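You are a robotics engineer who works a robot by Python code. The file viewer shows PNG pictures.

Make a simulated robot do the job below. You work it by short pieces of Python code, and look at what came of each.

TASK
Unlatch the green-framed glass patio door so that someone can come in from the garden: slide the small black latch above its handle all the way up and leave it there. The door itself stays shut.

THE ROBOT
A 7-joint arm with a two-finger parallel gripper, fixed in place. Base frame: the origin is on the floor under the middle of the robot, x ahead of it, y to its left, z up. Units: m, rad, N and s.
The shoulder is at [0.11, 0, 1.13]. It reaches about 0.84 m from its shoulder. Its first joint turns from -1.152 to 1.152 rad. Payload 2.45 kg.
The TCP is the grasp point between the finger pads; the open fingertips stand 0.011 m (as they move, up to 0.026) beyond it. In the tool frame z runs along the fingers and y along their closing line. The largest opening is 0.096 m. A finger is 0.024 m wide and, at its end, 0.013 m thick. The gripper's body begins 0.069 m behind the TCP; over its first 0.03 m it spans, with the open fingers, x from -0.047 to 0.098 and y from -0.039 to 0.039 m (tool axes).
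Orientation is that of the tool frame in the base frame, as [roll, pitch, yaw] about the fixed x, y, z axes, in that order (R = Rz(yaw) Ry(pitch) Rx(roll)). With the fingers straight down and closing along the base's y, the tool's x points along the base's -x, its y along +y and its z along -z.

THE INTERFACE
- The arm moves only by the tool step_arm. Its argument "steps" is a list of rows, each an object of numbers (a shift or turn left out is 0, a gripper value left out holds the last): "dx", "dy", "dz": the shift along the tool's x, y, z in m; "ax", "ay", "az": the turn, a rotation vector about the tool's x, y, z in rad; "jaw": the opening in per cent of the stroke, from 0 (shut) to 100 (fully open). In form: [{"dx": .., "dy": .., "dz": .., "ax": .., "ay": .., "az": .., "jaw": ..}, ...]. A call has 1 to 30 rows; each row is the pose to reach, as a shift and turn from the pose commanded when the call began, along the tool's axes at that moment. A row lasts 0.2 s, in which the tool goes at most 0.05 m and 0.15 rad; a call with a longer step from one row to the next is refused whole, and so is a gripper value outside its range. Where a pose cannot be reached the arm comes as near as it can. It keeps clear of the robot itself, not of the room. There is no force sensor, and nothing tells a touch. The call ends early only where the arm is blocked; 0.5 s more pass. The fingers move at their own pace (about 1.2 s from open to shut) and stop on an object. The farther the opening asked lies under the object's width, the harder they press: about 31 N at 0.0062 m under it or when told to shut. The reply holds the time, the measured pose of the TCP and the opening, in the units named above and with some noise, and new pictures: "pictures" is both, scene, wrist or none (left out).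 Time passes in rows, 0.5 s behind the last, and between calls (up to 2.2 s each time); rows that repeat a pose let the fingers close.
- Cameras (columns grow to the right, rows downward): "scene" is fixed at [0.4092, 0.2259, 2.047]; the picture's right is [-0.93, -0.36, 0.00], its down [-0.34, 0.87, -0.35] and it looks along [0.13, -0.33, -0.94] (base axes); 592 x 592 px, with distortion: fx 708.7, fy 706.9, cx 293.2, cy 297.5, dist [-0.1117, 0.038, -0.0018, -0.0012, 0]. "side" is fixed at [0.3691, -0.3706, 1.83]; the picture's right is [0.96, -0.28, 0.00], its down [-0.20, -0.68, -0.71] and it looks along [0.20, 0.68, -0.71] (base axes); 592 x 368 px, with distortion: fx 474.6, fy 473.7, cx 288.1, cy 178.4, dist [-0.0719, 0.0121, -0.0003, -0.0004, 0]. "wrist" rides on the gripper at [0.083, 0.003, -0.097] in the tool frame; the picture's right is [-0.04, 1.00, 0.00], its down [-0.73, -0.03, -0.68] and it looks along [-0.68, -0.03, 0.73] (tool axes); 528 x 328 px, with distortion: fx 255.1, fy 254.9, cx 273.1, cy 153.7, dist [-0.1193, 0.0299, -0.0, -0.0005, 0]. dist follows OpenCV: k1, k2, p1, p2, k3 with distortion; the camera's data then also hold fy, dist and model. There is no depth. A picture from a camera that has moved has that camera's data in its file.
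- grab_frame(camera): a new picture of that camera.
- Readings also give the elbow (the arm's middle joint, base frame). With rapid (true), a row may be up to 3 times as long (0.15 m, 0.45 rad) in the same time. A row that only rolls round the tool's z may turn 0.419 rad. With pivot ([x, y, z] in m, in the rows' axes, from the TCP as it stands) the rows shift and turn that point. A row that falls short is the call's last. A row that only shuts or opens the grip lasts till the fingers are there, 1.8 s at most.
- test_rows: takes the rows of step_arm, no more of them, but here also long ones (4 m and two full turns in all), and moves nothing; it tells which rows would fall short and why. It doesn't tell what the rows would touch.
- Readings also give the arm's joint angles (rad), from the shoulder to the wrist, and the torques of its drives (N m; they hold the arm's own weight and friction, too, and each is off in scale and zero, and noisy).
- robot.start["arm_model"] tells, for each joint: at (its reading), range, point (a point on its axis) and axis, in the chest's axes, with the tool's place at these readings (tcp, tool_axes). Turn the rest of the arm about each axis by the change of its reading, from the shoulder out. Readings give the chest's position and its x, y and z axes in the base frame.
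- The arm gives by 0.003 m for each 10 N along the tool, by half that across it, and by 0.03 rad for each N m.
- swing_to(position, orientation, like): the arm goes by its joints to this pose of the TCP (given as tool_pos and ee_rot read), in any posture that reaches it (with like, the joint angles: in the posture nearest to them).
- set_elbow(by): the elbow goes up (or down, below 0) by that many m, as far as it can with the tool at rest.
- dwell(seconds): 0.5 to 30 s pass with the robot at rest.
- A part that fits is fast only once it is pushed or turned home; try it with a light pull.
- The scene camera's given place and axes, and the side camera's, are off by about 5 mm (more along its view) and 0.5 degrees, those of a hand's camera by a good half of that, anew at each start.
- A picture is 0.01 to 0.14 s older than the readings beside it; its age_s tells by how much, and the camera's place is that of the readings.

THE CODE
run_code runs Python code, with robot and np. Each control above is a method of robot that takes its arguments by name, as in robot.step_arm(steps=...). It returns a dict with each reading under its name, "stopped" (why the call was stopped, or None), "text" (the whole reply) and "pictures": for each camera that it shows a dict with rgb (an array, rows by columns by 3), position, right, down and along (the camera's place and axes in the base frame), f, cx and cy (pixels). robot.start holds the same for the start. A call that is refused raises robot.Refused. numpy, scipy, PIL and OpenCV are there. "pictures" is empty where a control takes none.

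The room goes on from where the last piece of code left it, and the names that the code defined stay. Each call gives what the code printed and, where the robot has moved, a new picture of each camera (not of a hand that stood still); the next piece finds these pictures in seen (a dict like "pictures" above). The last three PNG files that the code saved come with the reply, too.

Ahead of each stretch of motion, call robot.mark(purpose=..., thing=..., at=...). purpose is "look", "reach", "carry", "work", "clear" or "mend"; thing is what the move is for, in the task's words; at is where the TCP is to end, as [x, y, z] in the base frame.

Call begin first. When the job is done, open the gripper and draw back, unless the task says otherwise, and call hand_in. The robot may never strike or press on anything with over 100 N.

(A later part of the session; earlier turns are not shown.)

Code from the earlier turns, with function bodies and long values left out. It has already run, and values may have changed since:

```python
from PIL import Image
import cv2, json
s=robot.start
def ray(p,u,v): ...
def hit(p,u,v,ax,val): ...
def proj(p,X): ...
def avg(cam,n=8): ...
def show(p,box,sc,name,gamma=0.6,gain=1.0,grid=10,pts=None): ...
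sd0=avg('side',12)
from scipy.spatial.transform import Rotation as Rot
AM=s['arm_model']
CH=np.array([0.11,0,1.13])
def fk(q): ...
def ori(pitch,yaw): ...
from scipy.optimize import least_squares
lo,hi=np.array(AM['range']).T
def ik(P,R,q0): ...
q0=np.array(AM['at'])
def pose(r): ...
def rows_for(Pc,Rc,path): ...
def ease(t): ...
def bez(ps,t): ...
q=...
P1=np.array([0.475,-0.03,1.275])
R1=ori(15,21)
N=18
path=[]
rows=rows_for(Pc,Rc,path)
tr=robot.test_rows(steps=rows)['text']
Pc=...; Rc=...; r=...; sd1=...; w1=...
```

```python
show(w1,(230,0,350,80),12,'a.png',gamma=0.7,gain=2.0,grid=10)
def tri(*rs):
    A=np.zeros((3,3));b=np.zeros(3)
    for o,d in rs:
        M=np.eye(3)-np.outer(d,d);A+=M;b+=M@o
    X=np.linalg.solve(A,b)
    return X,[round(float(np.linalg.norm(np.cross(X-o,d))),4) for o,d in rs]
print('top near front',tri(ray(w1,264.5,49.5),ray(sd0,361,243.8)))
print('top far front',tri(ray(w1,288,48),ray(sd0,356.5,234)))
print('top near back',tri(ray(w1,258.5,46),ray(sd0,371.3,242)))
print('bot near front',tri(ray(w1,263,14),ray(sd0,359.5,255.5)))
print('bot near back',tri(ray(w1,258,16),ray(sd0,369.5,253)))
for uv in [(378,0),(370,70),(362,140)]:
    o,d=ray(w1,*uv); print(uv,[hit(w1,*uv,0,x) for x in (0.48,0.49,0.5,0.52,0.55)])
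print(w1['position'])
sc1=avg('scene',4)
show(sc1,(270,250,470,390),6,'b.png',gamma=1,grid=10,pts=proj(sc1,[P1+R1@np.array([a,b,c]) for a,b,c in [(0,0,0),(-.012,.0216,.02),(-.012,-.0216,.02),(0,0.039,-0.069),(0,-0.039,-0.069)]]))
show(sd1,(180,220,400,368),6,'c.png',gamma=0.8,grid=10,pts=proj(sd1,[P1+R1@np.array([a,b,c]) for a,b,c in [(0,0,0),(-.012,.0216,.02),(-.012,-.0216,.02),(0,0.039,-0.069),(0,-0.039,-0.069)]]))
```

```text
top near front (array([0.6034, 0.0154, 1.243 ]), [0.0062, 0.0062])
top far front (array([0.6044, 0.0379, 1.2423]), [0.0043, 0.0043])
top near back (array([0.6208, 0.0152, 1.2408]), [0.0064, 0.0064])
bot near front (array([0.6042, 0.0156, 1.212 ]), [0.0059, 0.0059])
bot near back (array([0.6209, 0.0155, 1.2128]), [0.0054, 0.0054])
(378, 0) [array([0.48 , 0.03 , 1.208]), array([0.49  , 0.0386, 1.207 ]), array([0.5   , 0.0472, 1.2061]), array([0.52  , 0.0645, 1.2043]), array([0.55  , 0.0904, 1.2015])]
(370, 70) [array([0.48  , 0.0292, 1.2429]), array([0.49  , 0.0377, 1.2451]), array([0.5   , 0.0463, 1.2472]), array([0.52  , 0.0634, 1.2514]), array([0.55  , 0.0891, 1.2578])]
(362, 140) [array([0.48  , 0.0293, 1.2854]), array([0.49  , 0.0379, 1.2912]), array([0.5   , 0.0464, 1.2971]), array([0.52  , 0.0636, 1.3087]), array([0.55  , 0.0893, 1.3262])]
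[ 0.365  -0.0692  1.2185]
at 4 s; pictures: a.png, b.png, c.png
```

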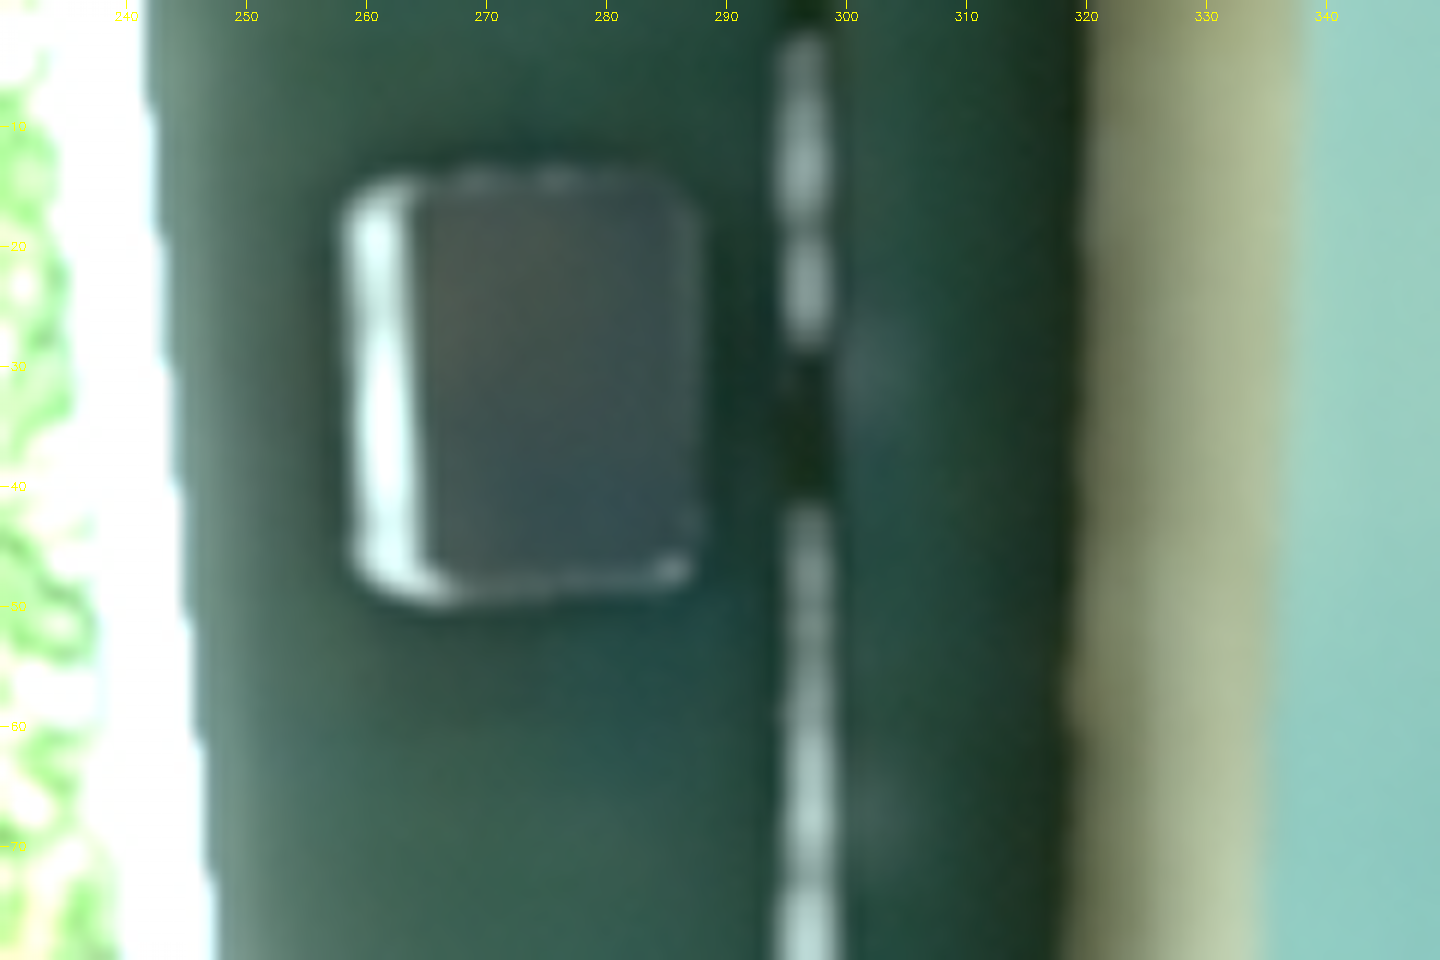

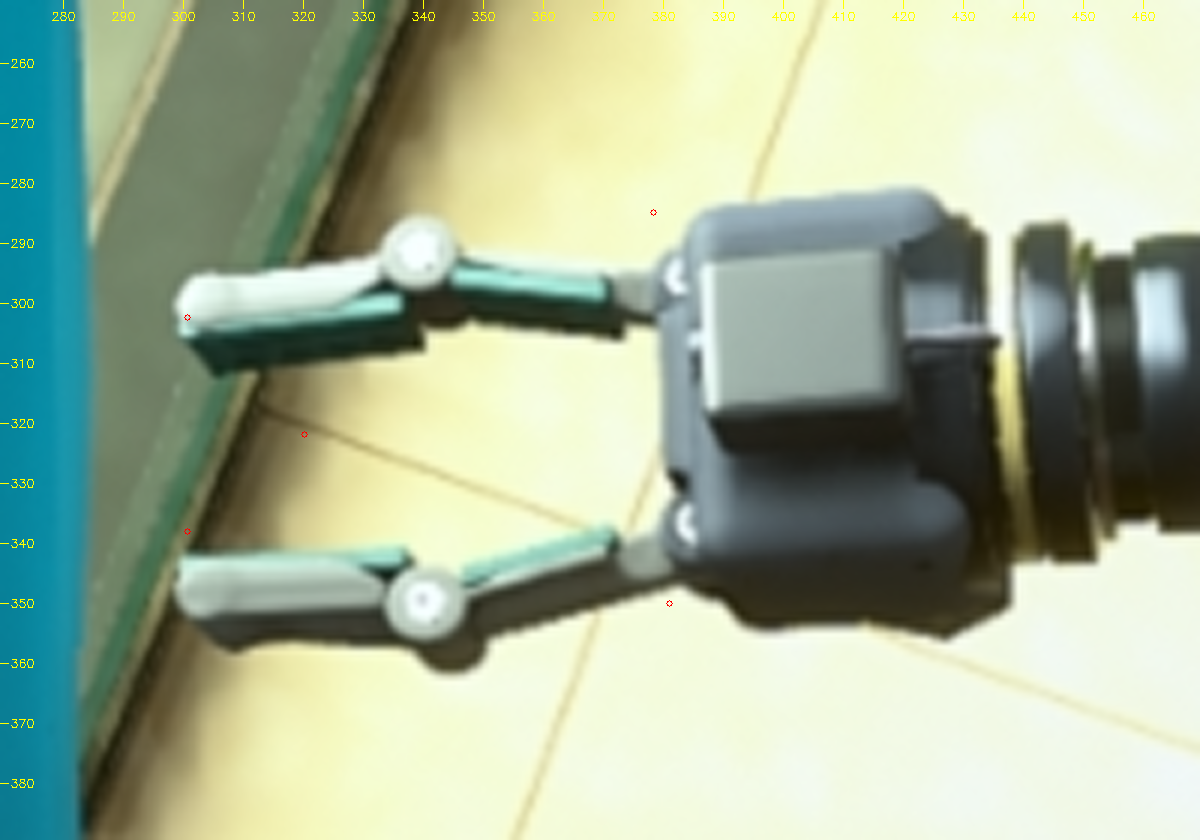

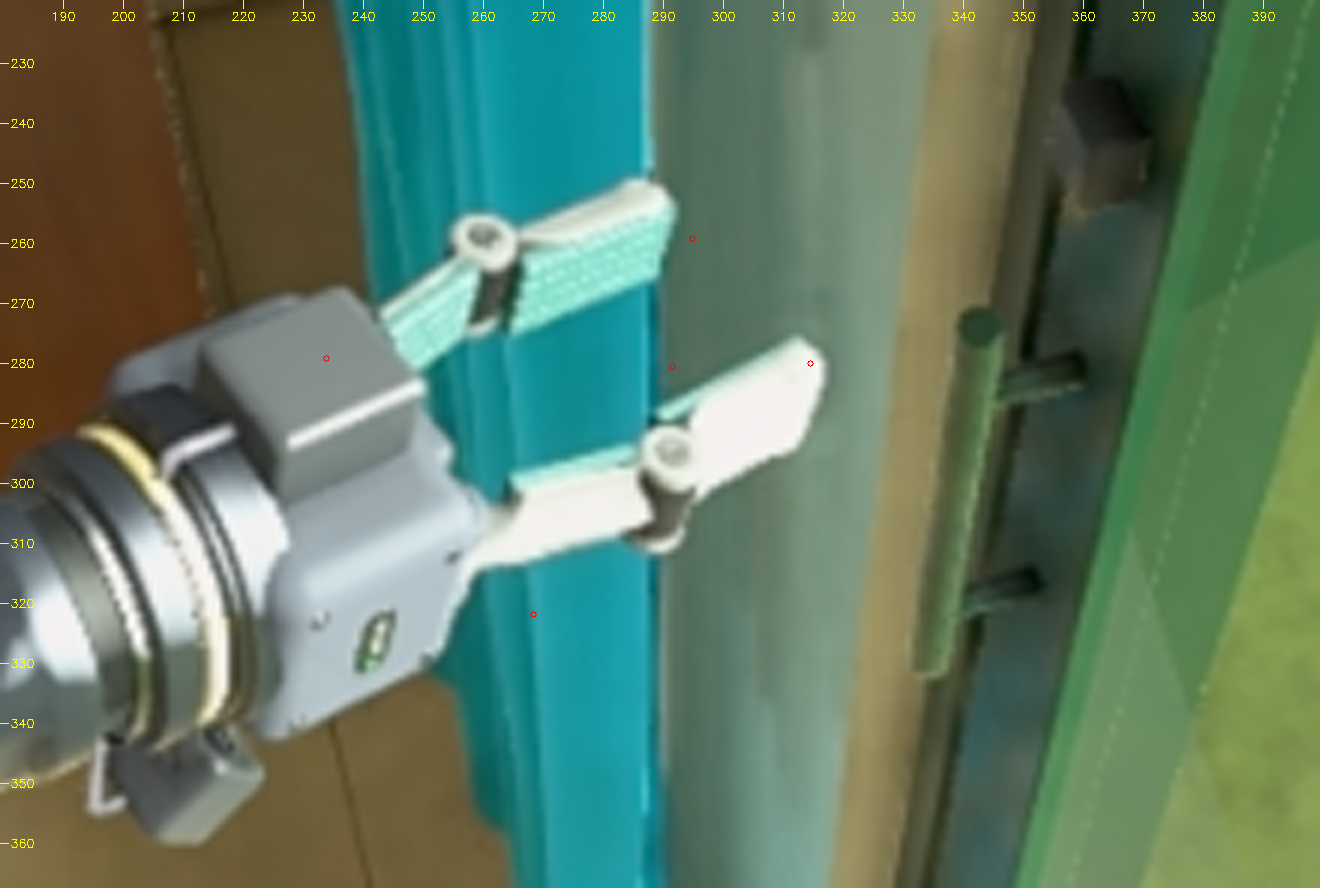

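```python
g=[robot.grab_frame(camera='wrist') for _ in range(6)]
print(g[0]['text'])
Pm=np.mean([x['tool_pos'] for x in g],0); Rm=Rot.from_euler('xyz',[x['ee_rot'] for x in g]).mean().as_matrix(); W=np.mean([x['gripper_width'] for x in g])
print(Pm,Rot.from_matrix(R1.T@Rm).as_rotvec(),W)
tq1=np.mean([x['joint torques'] for x in g],0); print(tq1,np.std([x['joint torques'] for x in g],0),np.std([x['tool_pos'] for x in g],0))
show(w1,(160,85,385,205),7,'a.png',gamma=0.9,gain=1.0,grid=10)
show(sd1,(245,240,330,320),14,'b.png',gamma=1.6,gain=1.0,grid=5)
```

```text
taken
Traceback (most recent call last):
  File "code8", line 4, in <module>
    Pm=np.mean([x['tool_pos'] for x in g],0); Rm=Rot.from_euler('xyz',[x['ee_rot'] for x in g]).mean().as_matrix(); W=np.mean([x['gripper_width'] for x in g])
                ~^^^^^^^^^^^^
KeyError: 'tool_pos'
at 4 s; pictures: none, as the robot has not moved
```

```python
Pm,Rm=pose(r); W=r['gripper_width']
print(Pm,Rot.from_matrix(R1.T@Rm).as_rotvec(),W, Rm.T@(w1['position']-Pm))
print([x['pictures']['wrist']['position'] for x in g], r['pictures'].keys())
show(w1,(160,85,385,205),7,'a.png',gamma=0.9,gain=1.0,grid=10)
show(sd1,(245,240,330,320),14,'b.png',gamma=1.6,gain=1.0,grid=5)
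```

```text
[ 0.4739 -0.0297  1.2728] [0.001  0.001  0.0026] 0.0432 [ 0.0825  0.0018 -0.0977]
[array([ 0.365 , -0.0692,  1.2185]), array([ 0.365 , -0.0692,  1.2185]), array([ 0.365 , -0.0692,  1.2185]), array([ 0.365 , -0.0692,  1.2185]), array([ 0.365 , -0.0692,  1.2185]), array([ 0.365 , -0.0692,  1.2185])] dict_keys([])
at 4 s; pictures: a.png, b.png
```

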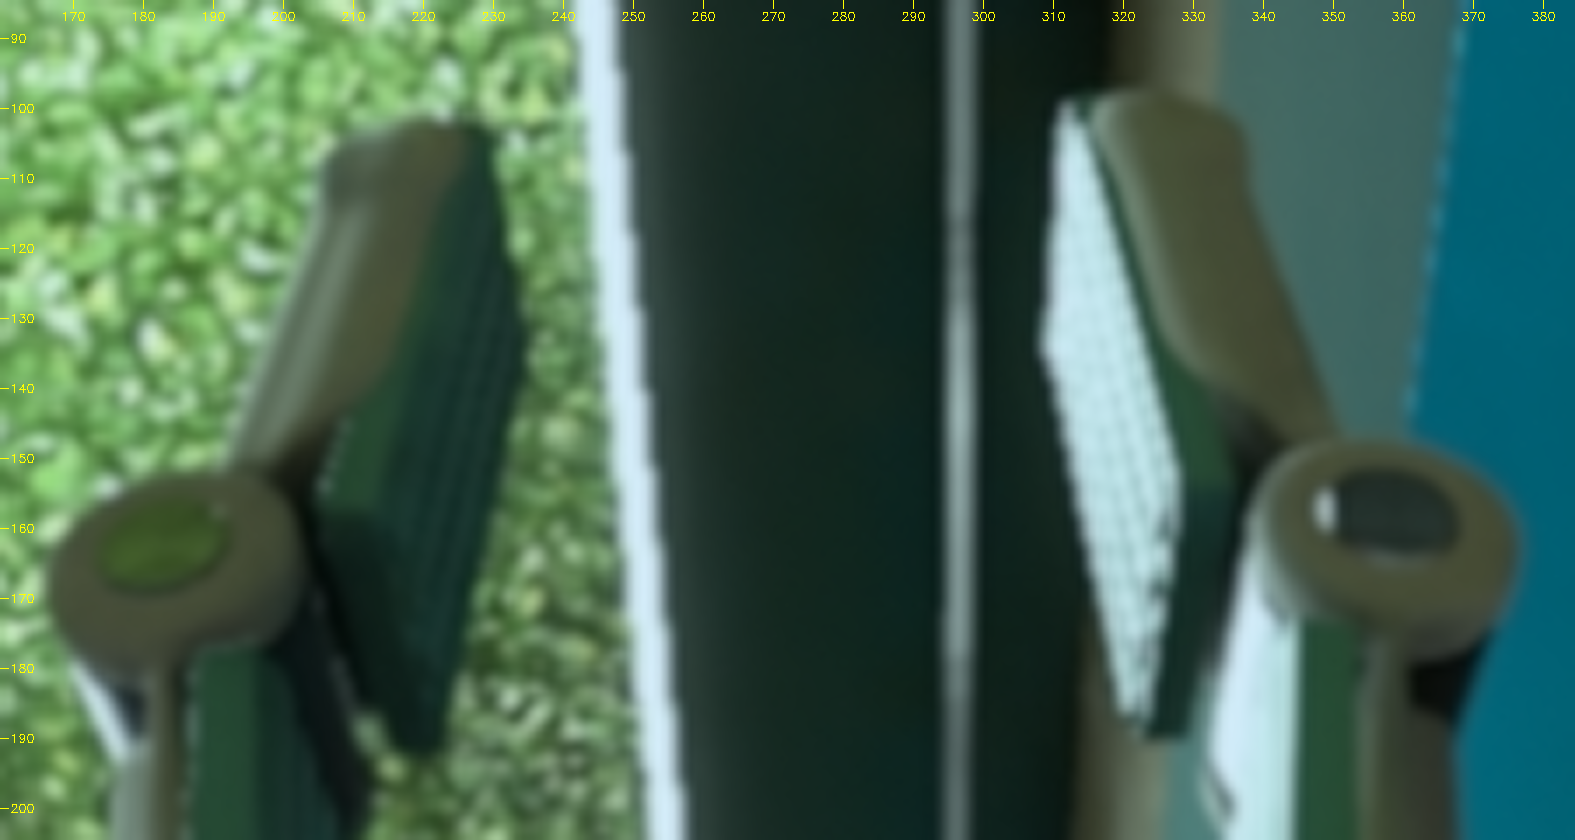

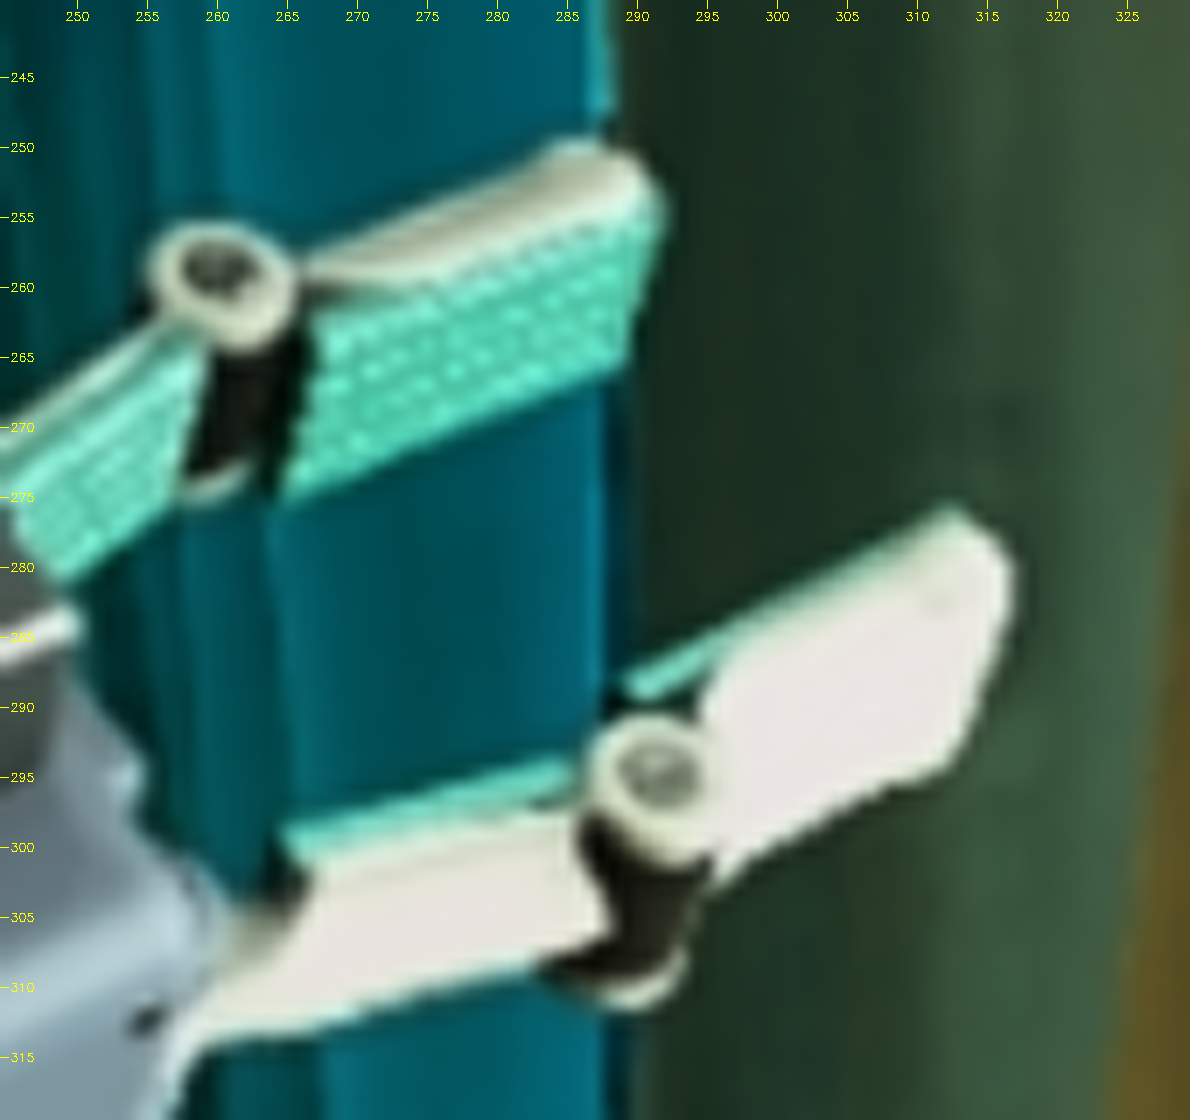

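```python
def totool(p,P,R):
    q=dict(p); q['position']=R.T@(p['position']-P)
    for k in ('right','down','along'): q[k]=R.T@p[k]
    return q
wt=totool(w1,Pm,Rm); st=totool(sd1,Pm,Rm)
L=[(229.5,102.5),(235,136.5),(213.5,158),(222.5,192)]; Rr=[(311.5,99),(308,134),(328,155),(320.5,188.5)]
for a,b in zip(L,Rr):
    o,d1=ray(wt,*a); o,d2=ray(wt,*b)
    # same x,z, y differ by W
    f=lambda v:np.r_[np.cross(np.array([v[0],v[1]-W/2,v[2]])-o,d1),np.cross(np.array([v[0],v[1]+W/2,v[2]])-o,d2)]
    print(least_squares(f,[0,0,0]).x)
for X,uv in [((-.011,W/2,.023),(291.5,255.3)),((.011,W/2,.023),(289,265.3)),((-.011,-W/2,.023),(312.3,275.5)),((.011,W/2,-.015),(264.5,275.5)),((-.011,W/2,-.015),(267,262.5))]:
    print(proj(st,X),uv,np.array(uv)-proj(st,X))
```

```text
[ 0.0128 -0.0024  0.019 ]
[-0.0113 -0.003   0.0201]
[ 0.017  -0.0018 -0.0282]
[-0.0049 -0.0025 -0.0267]
[[295.5624 259.9139]] (291.5, 255.3) [[-4.0624 -4.6139]]
[[292.231  270.4893]] (289, 265.3) [[-3.231  -5.1893]]
[[315.1609 280.7715]] (312.3, 275.5) [[-2.8609 -5.2715]]
[[271.3554 279.9687]] (264.5, 275.5) [[-6.8554 -4.4687]]
[[274.3792 269.2281]] (267, 262.5) [[-7.3792 -6.7281]]
at 4 s; pictures: none, as the robot has not moved
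```

```python
def wc(p,R):
    q=dict(p); q['position']=p['position']+R@np.array([-0.0005,0.0025,0]); return q
def sray(p,u,v): return ray(p,u+2.5,v+5.3)
w1c=wc(w1,Rm)
for nm,a,b in [('top near front',(264.5,50),(361,243.8)),('top far front',(288,48.5),(356.3,233.7)),('top near back',(258.5,46.5),(371.3,242)),('bot near front',(263,14),(359.5,255.5)),('bot near back',(258,16),(369.5,253))]:
    print(nm,tri(ray(w1c,*a),sray(sd0,*b)))
def shit(u,v,ax,val): return hit(sd0,u+2.5,v+5.3,ax,val)
print('handle top',[shit(342.8,274,1,y) for y in (0.02,0.025,0.03)])
print('post',shit(359,281,0,0.62))
# curtain edge
o1,d1=ray(w1c,370,70); o2,d2=sray(sd0,289,240)
t=np.linalg.solve(np.stack([d1[:2],-d2[:2]],1),(o2-o1)[:2]); print('curtain',(o1+d1*t[0])[:2])
for nm,a,b in [('gap',(296.5,60),(360,225)),('jamb edge',(318.5,60),(352.5,225)),('reveal',(335.5,60),(334.5,225))]:
    o1,d1=ray(w1c,*a); o2,d2=sray(sd0,*b)
    t=np.linalg.solve(np.stack([d1[:2],-d2[:2]],1),(o2-o1)[:2]); print(nm,(o1+d1*t[0])[:2])
```

```text
top near front (array([0.6031, 0.0125, 1.2413]), [0.0005, 0.0005])
top far front (array([0.6035, 0.0348, 1.2408]), [0.0012, 0.0012])
top near back (array([0.6205, 0.0123, 1.2392]), [0.0006, 0.0006])
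bot near front (array([0.6043, 0.0128, 1.21  ]), [0.0001, 0.0001])
bot near back (array([0.621 , 0.0128, 1.2108]), [0.0004, 0.0004])
handle top [array([0.5839, 0.02  , 1.1556]), array([0.5866, 0.025 , 1.147 ]), array([0.5894, 0.03  , 1.1384])]
post [0.62   0.024  1.1113]
curtain [0.4984 0.048 ]
gap [0.6183 0.0519]
jamb edge [0.6202 0.0794]
reveal [0.5868 0.0794]
at 4 s; pictures: none, as the robot has not moved
```

```python
R2=ori(0,18); tip=np.array([0.6125,0.0235,1.191]); P2=tip-0.024*R2[:,2]
N=14; path=[]
for i in range(1,N+1):
    t=ease(i/N); u=min(1,t/0.85); u=1-(1-u)**1.5
    P=bez([P1,(0.525,-0.011,1.215),(0.545,0.002,1.191),P2],t)
    path.append((P,ori(15*(1-u),21-3*u),max(0,45*(1-i/7))))
    print(P,15*(1-u))
rows=rows_for(Pc,Rc,path)
tr=robot.test_rows(steps=rows)['text']; print(tr)
if 'every row' in tr:
    robot.mark(purpose='reach',thing='small black latch above the door handle',at=P2.tolist())
    r2=robot.step_arm(steps=rows); print(r2['text'])
    Pc,Rc=P2,R2
    w2=avg('wrist',8); sd2=avg('side',8)
    show(w2,(180,30,380,200),7,'a.png',gamma=0.7,gain=1.5,grid=10)
    show(sd2,(290,205,395,310),10,'b.png',gamma=0.8,gain=1.3,grid=10)
```

```text
[ 0.4772 -0.0292  1.2724] 14.615790510678439
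[ 0.483  -0.0269  1.2654] 13.55785453505446
[ 0.4915 -0.0235  1.2552] 11.985662074896204
[ 0.5016 -0.0194  1.2435] 10.07125753844099
[ 0.5124 -0.0147  1.2314] 7.988126337340908
[ 0.5234 -0.0099  1.2202] 5.902028446161266
[ 0.5343 -0.0051  1.2105] 3.963372913621972
[ 0.5451 -0.0005  1.2029] 2.301131151783971
[0.5555 0.0039 1.1974] 1.0193082558677824
[0.5656 0.0078 1.1939] 0.20287040097365538
[0.5748 0.0111 1.192 ] 0.0
[0.5825 0.0138 1.1912] 0.0
[0.5877 0.0155 1.191 ] 0.0
[0.5897 0.0161 1.191 ] 0.0
every row is in reach
t: 9.9
tool_pos: [0.5893, 0.0161, 1.1908]
ee_rot: [2.213, 1.571, 2.524]
gripper_width: 0.0
joint angles: [-0.644, 0.393, -0.937, 2.374, 2.581, 1.285, -2.601]
joint torques: [0.3, -5.73, -1.05, -5.5, 0.72, 1.39, 0.07]
elbow: [0.2346, 0.0662, 1.4225]
joints allow a turn about the tool's z of: [5.934, -1.222]
chest position: [0.1094, -0.0004, 1.1304]
chest axes: [[1.0, 0.0, 0.0], [0.0, 1.0, 0.0], [0.0, 0.0, 1.0]]
at 10 s; pictures: scene, wrist, side, a.png, b.png
```

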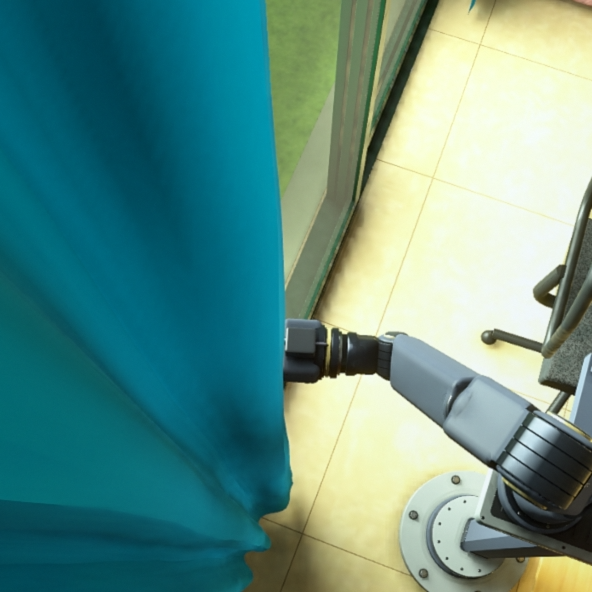

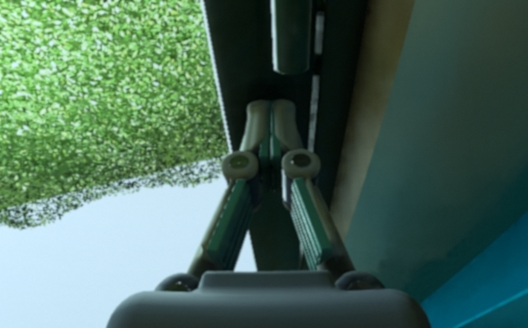

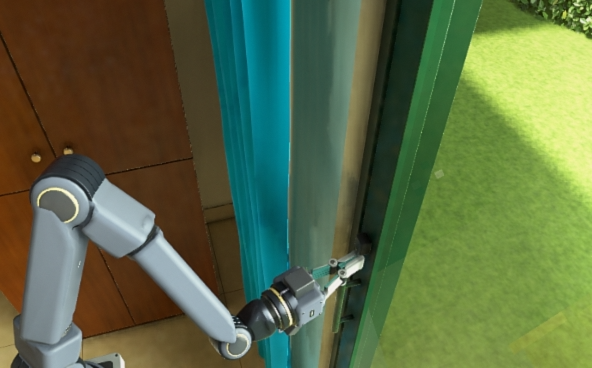

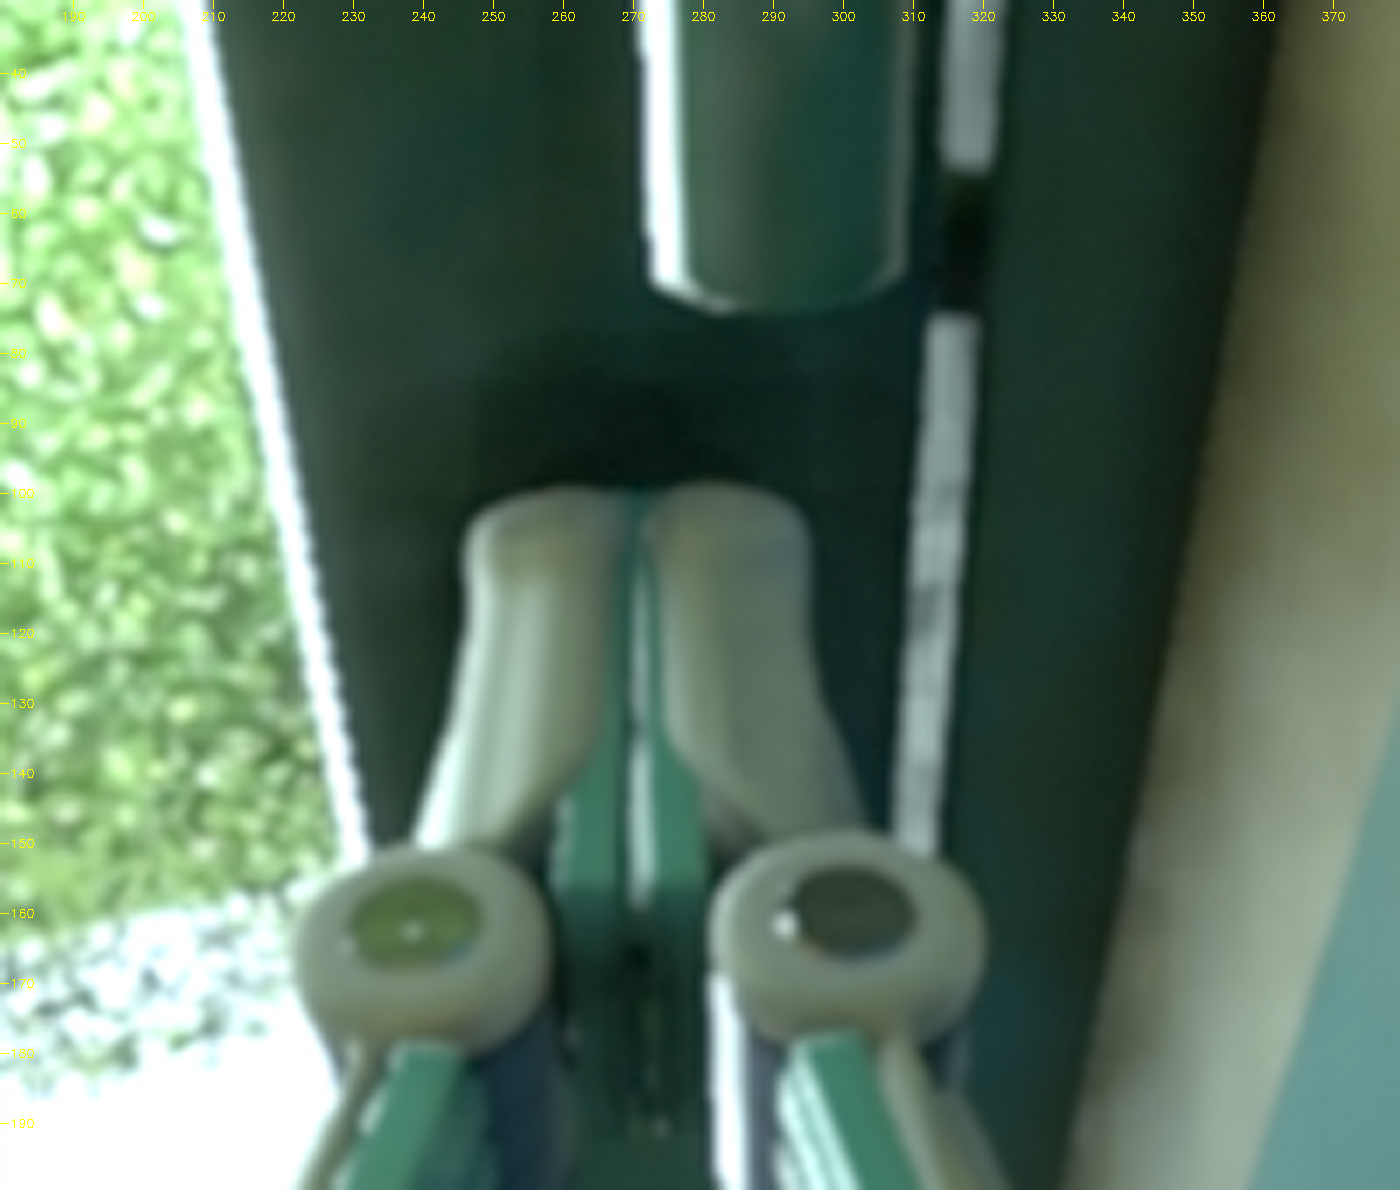

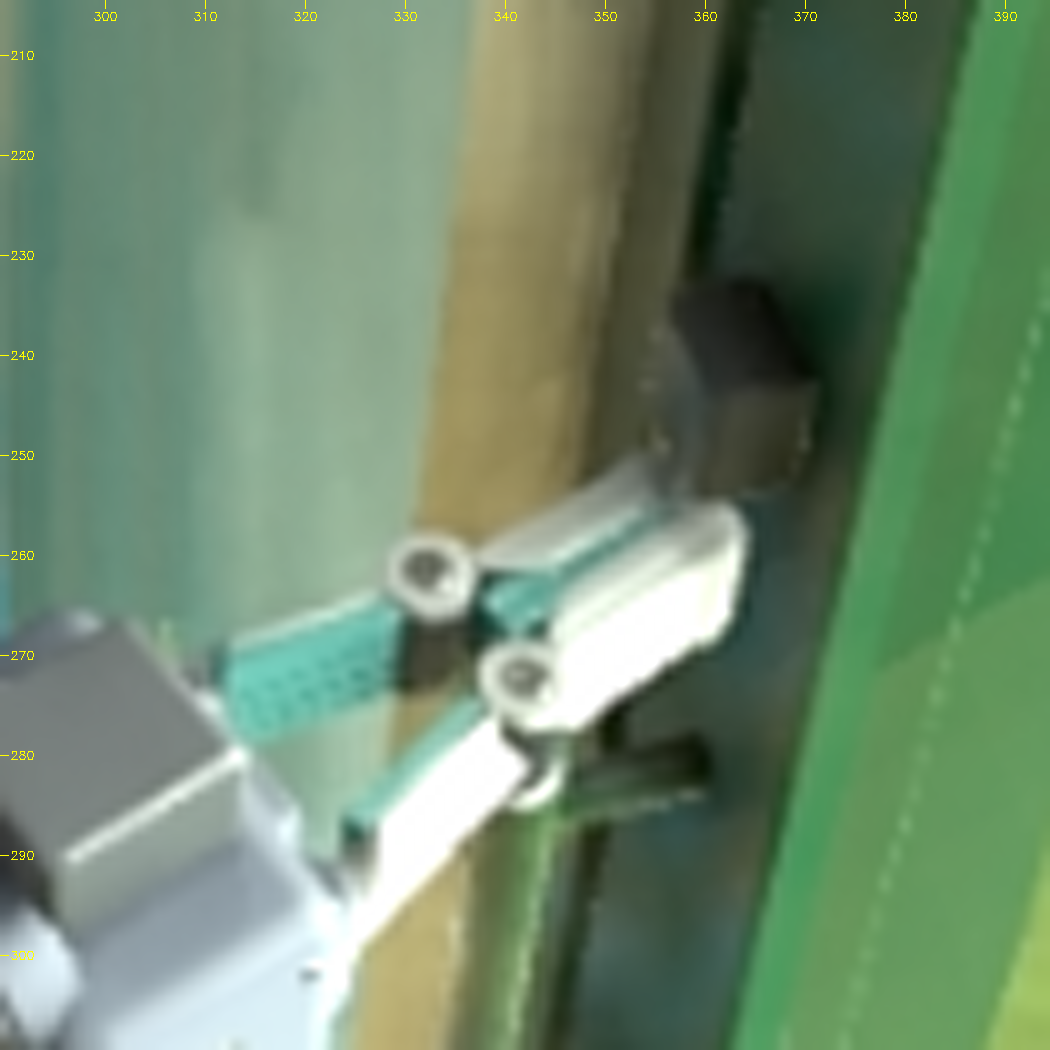

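```python
Pm2,Rm2=pose(r2); w2c=wc(w2,Rm2)
def edges(p,v,us):
    a=p['rgb'].mean(2)[v-2:v+3].mean(0); g=np.abs(np.gradient(a)); out=[]
    for u in us:
        i=u-4+np.argmax(g[u-4:u+5]); w=g[i-1:i+2]; out.append((w*np.arange(i-1,i+2)).sum()/w.sum())
    return out
e1=edges(w1,70,[246,292,301,318]); e2=edges(w2,90,[220,310,319,356]); print(e1,e2)
for x in (0.612,0.616,0.62,0.624,0.628):
    a=np.array([hit(w1c,u,70,0,x)[1] for u in e1]); b=np.array([hit(w2c,u,90,0,x)[1] for u in e2])
    print(x,a,b,round(a[3]-a[0],4),round(b[3]-b[0],4))
tipc=Pm2+Rm2@np.array([-.012,0,.024])
print(tipc,proj(sd2,tipc)-[2.5,5.3],proj(sd2,Pm2+Rm2@np.array([-.012,-0.010,.021]))-[2.5,5.3])
print(robot.test_rows(steps=rows_for(Pc,Rc,[(P2+[0,0,h],R2,None) for h in np.arange(0.01,0.081,0.01)]))['text'])
```

```text
[np.float64(245.93520096081332), np.float64(295.0916315663991), np.float64(298.9294783802334), np.float64(319.1030905554354)] [np.float64(220.051067699167), np.float64(311.83594743535394), np.float64(318.0351665375678), np.float64(352.94530244530245)]
0.612 [-0.005   0.0472  0.0516  0.0758] [-0.003   0.0476  0.0515  0.0754] 0.0808 0.0784
0.616 [-0.004   0.0491  0.0536  0.0781] [-0.0028  0.0495  0.0536  0.0783] 0.0821 0.0811
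0.62 [-0.0031  0.0509  0.0555  0.0804] [-0.0025  0.0515  0.0557  0.0812] 0.0834 0.0837
0.624 [-0.0021  0.0528  0.0574  0.0827] [-0.0023  0.0535  0.0578  0.0841] 0.0847 0.0864
0.628 [-0.0011  0.0546  0.0593  0.085 ] [-0.002   0.0554  0.0599  0.087 ] 0.086 0.0891
[0.6121 0.0234 1.2028] [[360.9916 251.7643]] [[363.6472 256.88  ]]
every row is in reach
at 10 s; pictures: scene, wrist, side
```

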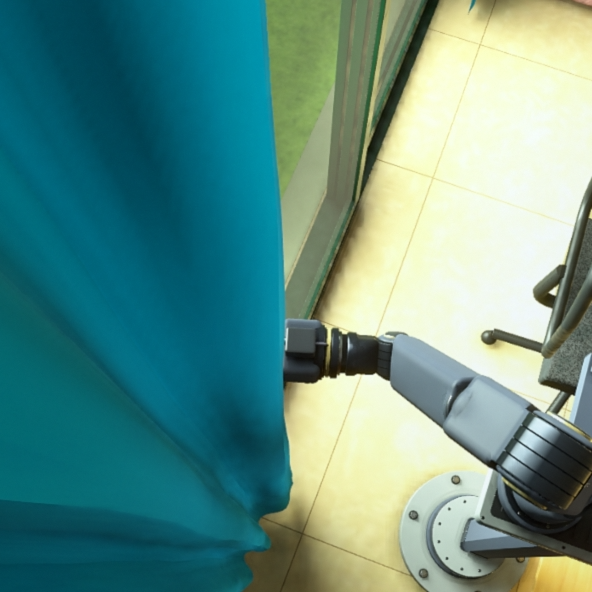

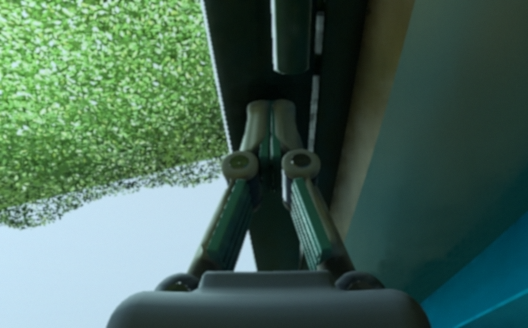

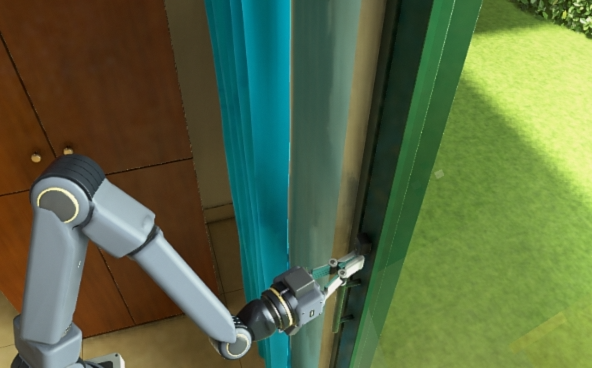

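```python
def jac_force(rr,ref):
    q=np.array(rr['joint angles']); p,R,pts=fk(q); tipp=p+R[:,2]*0.02
    J=np.zeros((3,7))
    for i in range(7):
        d=np.zeros(7); d[i]=1e-4; p2,R2_,_=fk(q+d); J[:,i]=(p2+R2_[:,2]*0.02-tipp)/1e-4
    dt=np.array(rr['joint torques'])-np.array(ref['joint torques'])
    return np.linalg.lstsq(J.T,dt,rcond=None)[0], J[2]
def go(P,n,R=None,jaw=None):
    global Pc,Rc
    R=Rc if R is None else R
    rr=robot.step_arm(steps=rows_for(Pc,Rc,[(Pc+(P-Pc)*ease(i/n),R,jaw) for i in range(1,n+1)]))
    Pc=np.array(P); Rc=R
    return rr
def report(rr):
    print(rr['text']); print('stopped',rr['stopped'],'lag',np.array(rr['tool_pos'])-Pc,'rot',Rot.from_matrix(Rc.T@pose(rr)[1]).as_rotvec(),'F',jac_force(rr,r2))
latch=np.array([(0.6031,0.0125,1.2413),(0.6035,0.0348,1.2408),(0.6205,0.0123,1.2392),(0.6205,0.035,1.24)])
def lshow(h,name='b.png'):
    p=avg('side',8); show(p,(325,190,400,285),12,name,gamma=0.7,gain=2.0,grid=10,pts=proj(p,latch+[0,0,h])-[2.5,5.3]); return p
robot.mark(purpose='work',thing='small black latch: slide it all the way up',at=(P2+[0.001,0,0.04]).tolist())
r3=go(P2+[0.001,0,0.023],6); report(r3)
sd3=lshow(0.015)
w3=avg('wrist',6); show(w3,(180,30,380,200),6,'a.png',gamma=0.7,gain=1.5,grid=10)
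```

```text
t: 11.4
tool_pos: [0.5915, 0.016, 1.214]
ee_rot: [-1.104, 1.571, -0.792]
gripper_width: 0.0
joint angles: [-0.686, 0.302, -0.963, 2.347, 2.543, 1.178, -2.597]
joint torques: [0.78, -5.33, -0.73, -5.71, 0.81, 1.57, -0.01]
elbow: [0.21, 0.0507, 1.4345]
joints allow a turn about the tool's z of: [5.76, -1.396]
chest position: [0.1094, -0.0004, 1.1304]
chest axes: [[1.0, 0.0, 0.0], [0.0, 1.0, 0.0], [0.0, 0.0, 1.0]]
stopped None lag [ 0.0008 -0.0001  0.    ] rot [0.0022 0.0001 0.0002] F (array([ 1.8486, -0.094 , -0.4548]), array([ 0.    , -0.4016, -0.0891, -0.3829,  0.1134,  0.2023,  0.    ]))
at 11 s; pictures: scene, wrist, side, b.png, a.png
```

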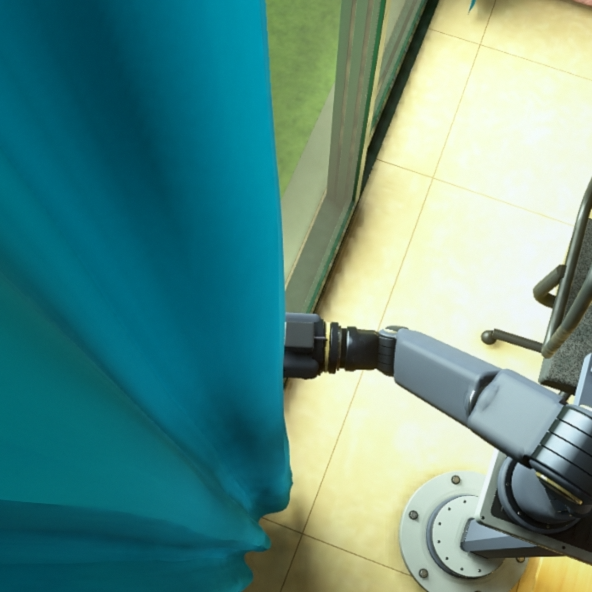

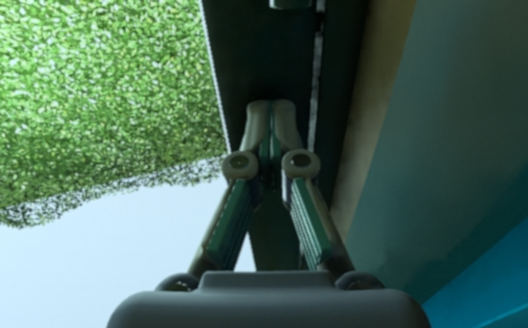

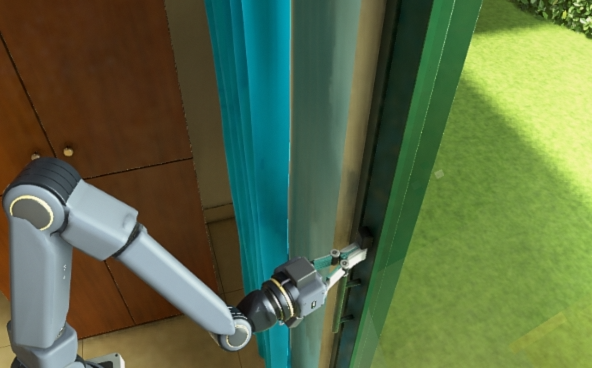

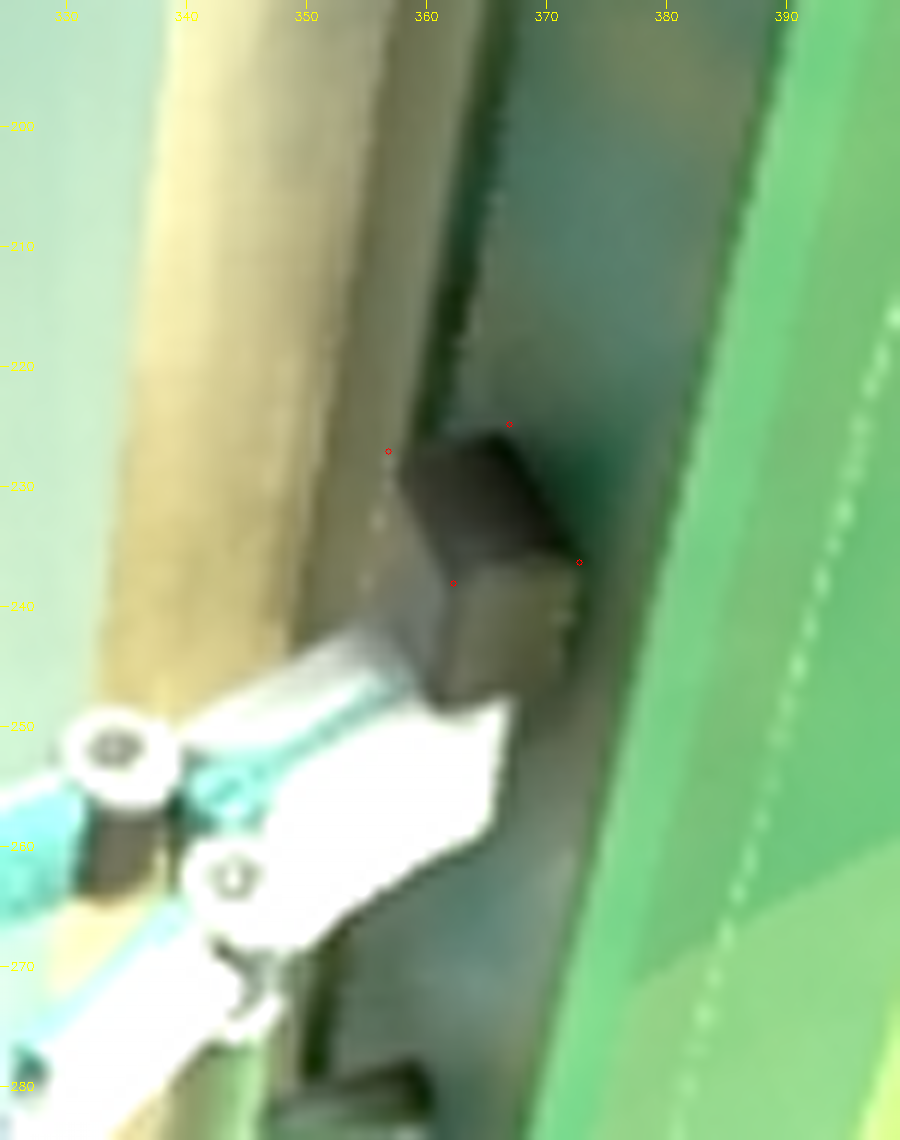

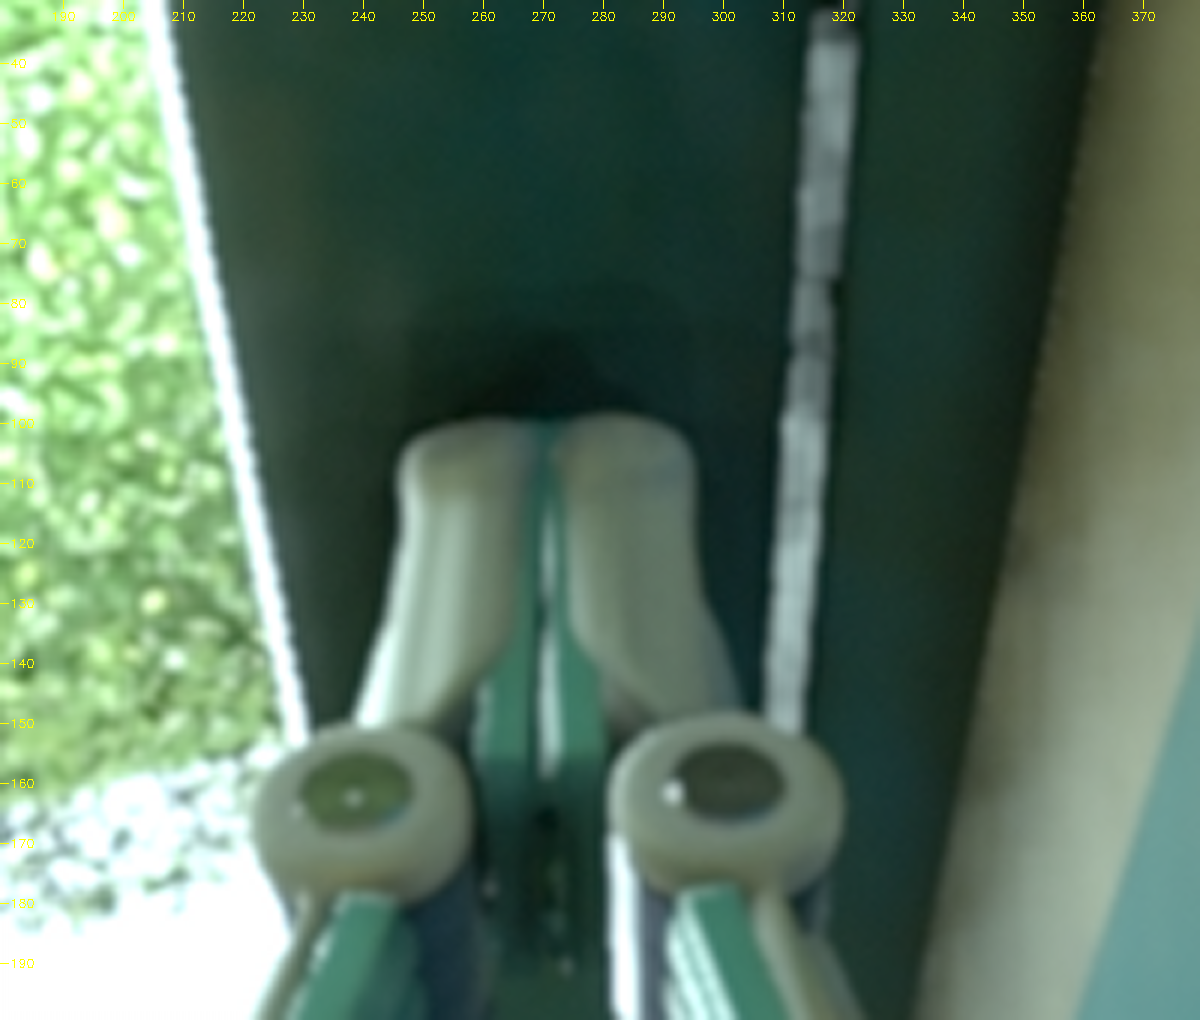

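```python
hist=[]
for k in range(6):
    rr=go(Pc+[0,0,0.006],2)
    F=jac_force(rr,r3)[0]; lag=np.array(rr['tool_pos'])-Pc
    hist.append(rr); print(Pc,rr['tool_pos'],'lag',lag,'F',F,rr['joint torques'],rr['stopped'])
    if F[2]>6 or lag[2]<-0.0018 or rr['stopped']: break
report(rr)
sd4=lshow(Pc[2]-1.214+0.0155)
```

```text
[0.5907 0.0161 1.22  ] [0.5909, 0.0168, 1.2196] lag [ 0.0002  0.0007 -0.0004] F [0.2945 1.0613 2.4655] [-0.16, -6.23, -0.92, -6.82, 0.74, 2.0, 0.02] None
[0.5907 0.0161 1.226 ] [0.5908, 0.0159, 1.2234] lag [ 0.0001 -0.0002 -0.0026] F [5.6485 3.1953 6.1332] [-1.36, -6.98, -0.67, -9.52, 0.84, 3.01, 0.01] None
t: 12.7
tool_pos: [0.5908, 0.0159, 1.2234]
ee_rot: [2.958, 1.566, -3.015]
gripper_width: 0.0
joint angles: [-0.709, 0.255, -0.974, 2.339, 2.525, 1.121, -2.601]
joint torques: [-1.36, -6.98, -0.67, -9.52, 0.84, 3.01, 0.01]
elbow: [0.1986, 0.046, 1.4383]
joints allow a turn about the tool's z of: [5.76, -1.571]
chest position: [0.1094, -0.0005, 1.1304]
chest axes: [[1.0, 0.0, 0.0], [0.0, 1.0, 0.0001], [0.0, -0.0001, 1.0]]
stopped None lag [ 0.0001 -0.0002 -0.0026] rot [0.004  0.0047 0.0009] F (array([7.5371, 3.1196, 5.7053]), array([ 0.    , -0.3943, -0.0776, -0.3954,  0.1099,  0.2027,  0.    ]))
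at 13 s; pictures: scene, wrist, side, b.png
```

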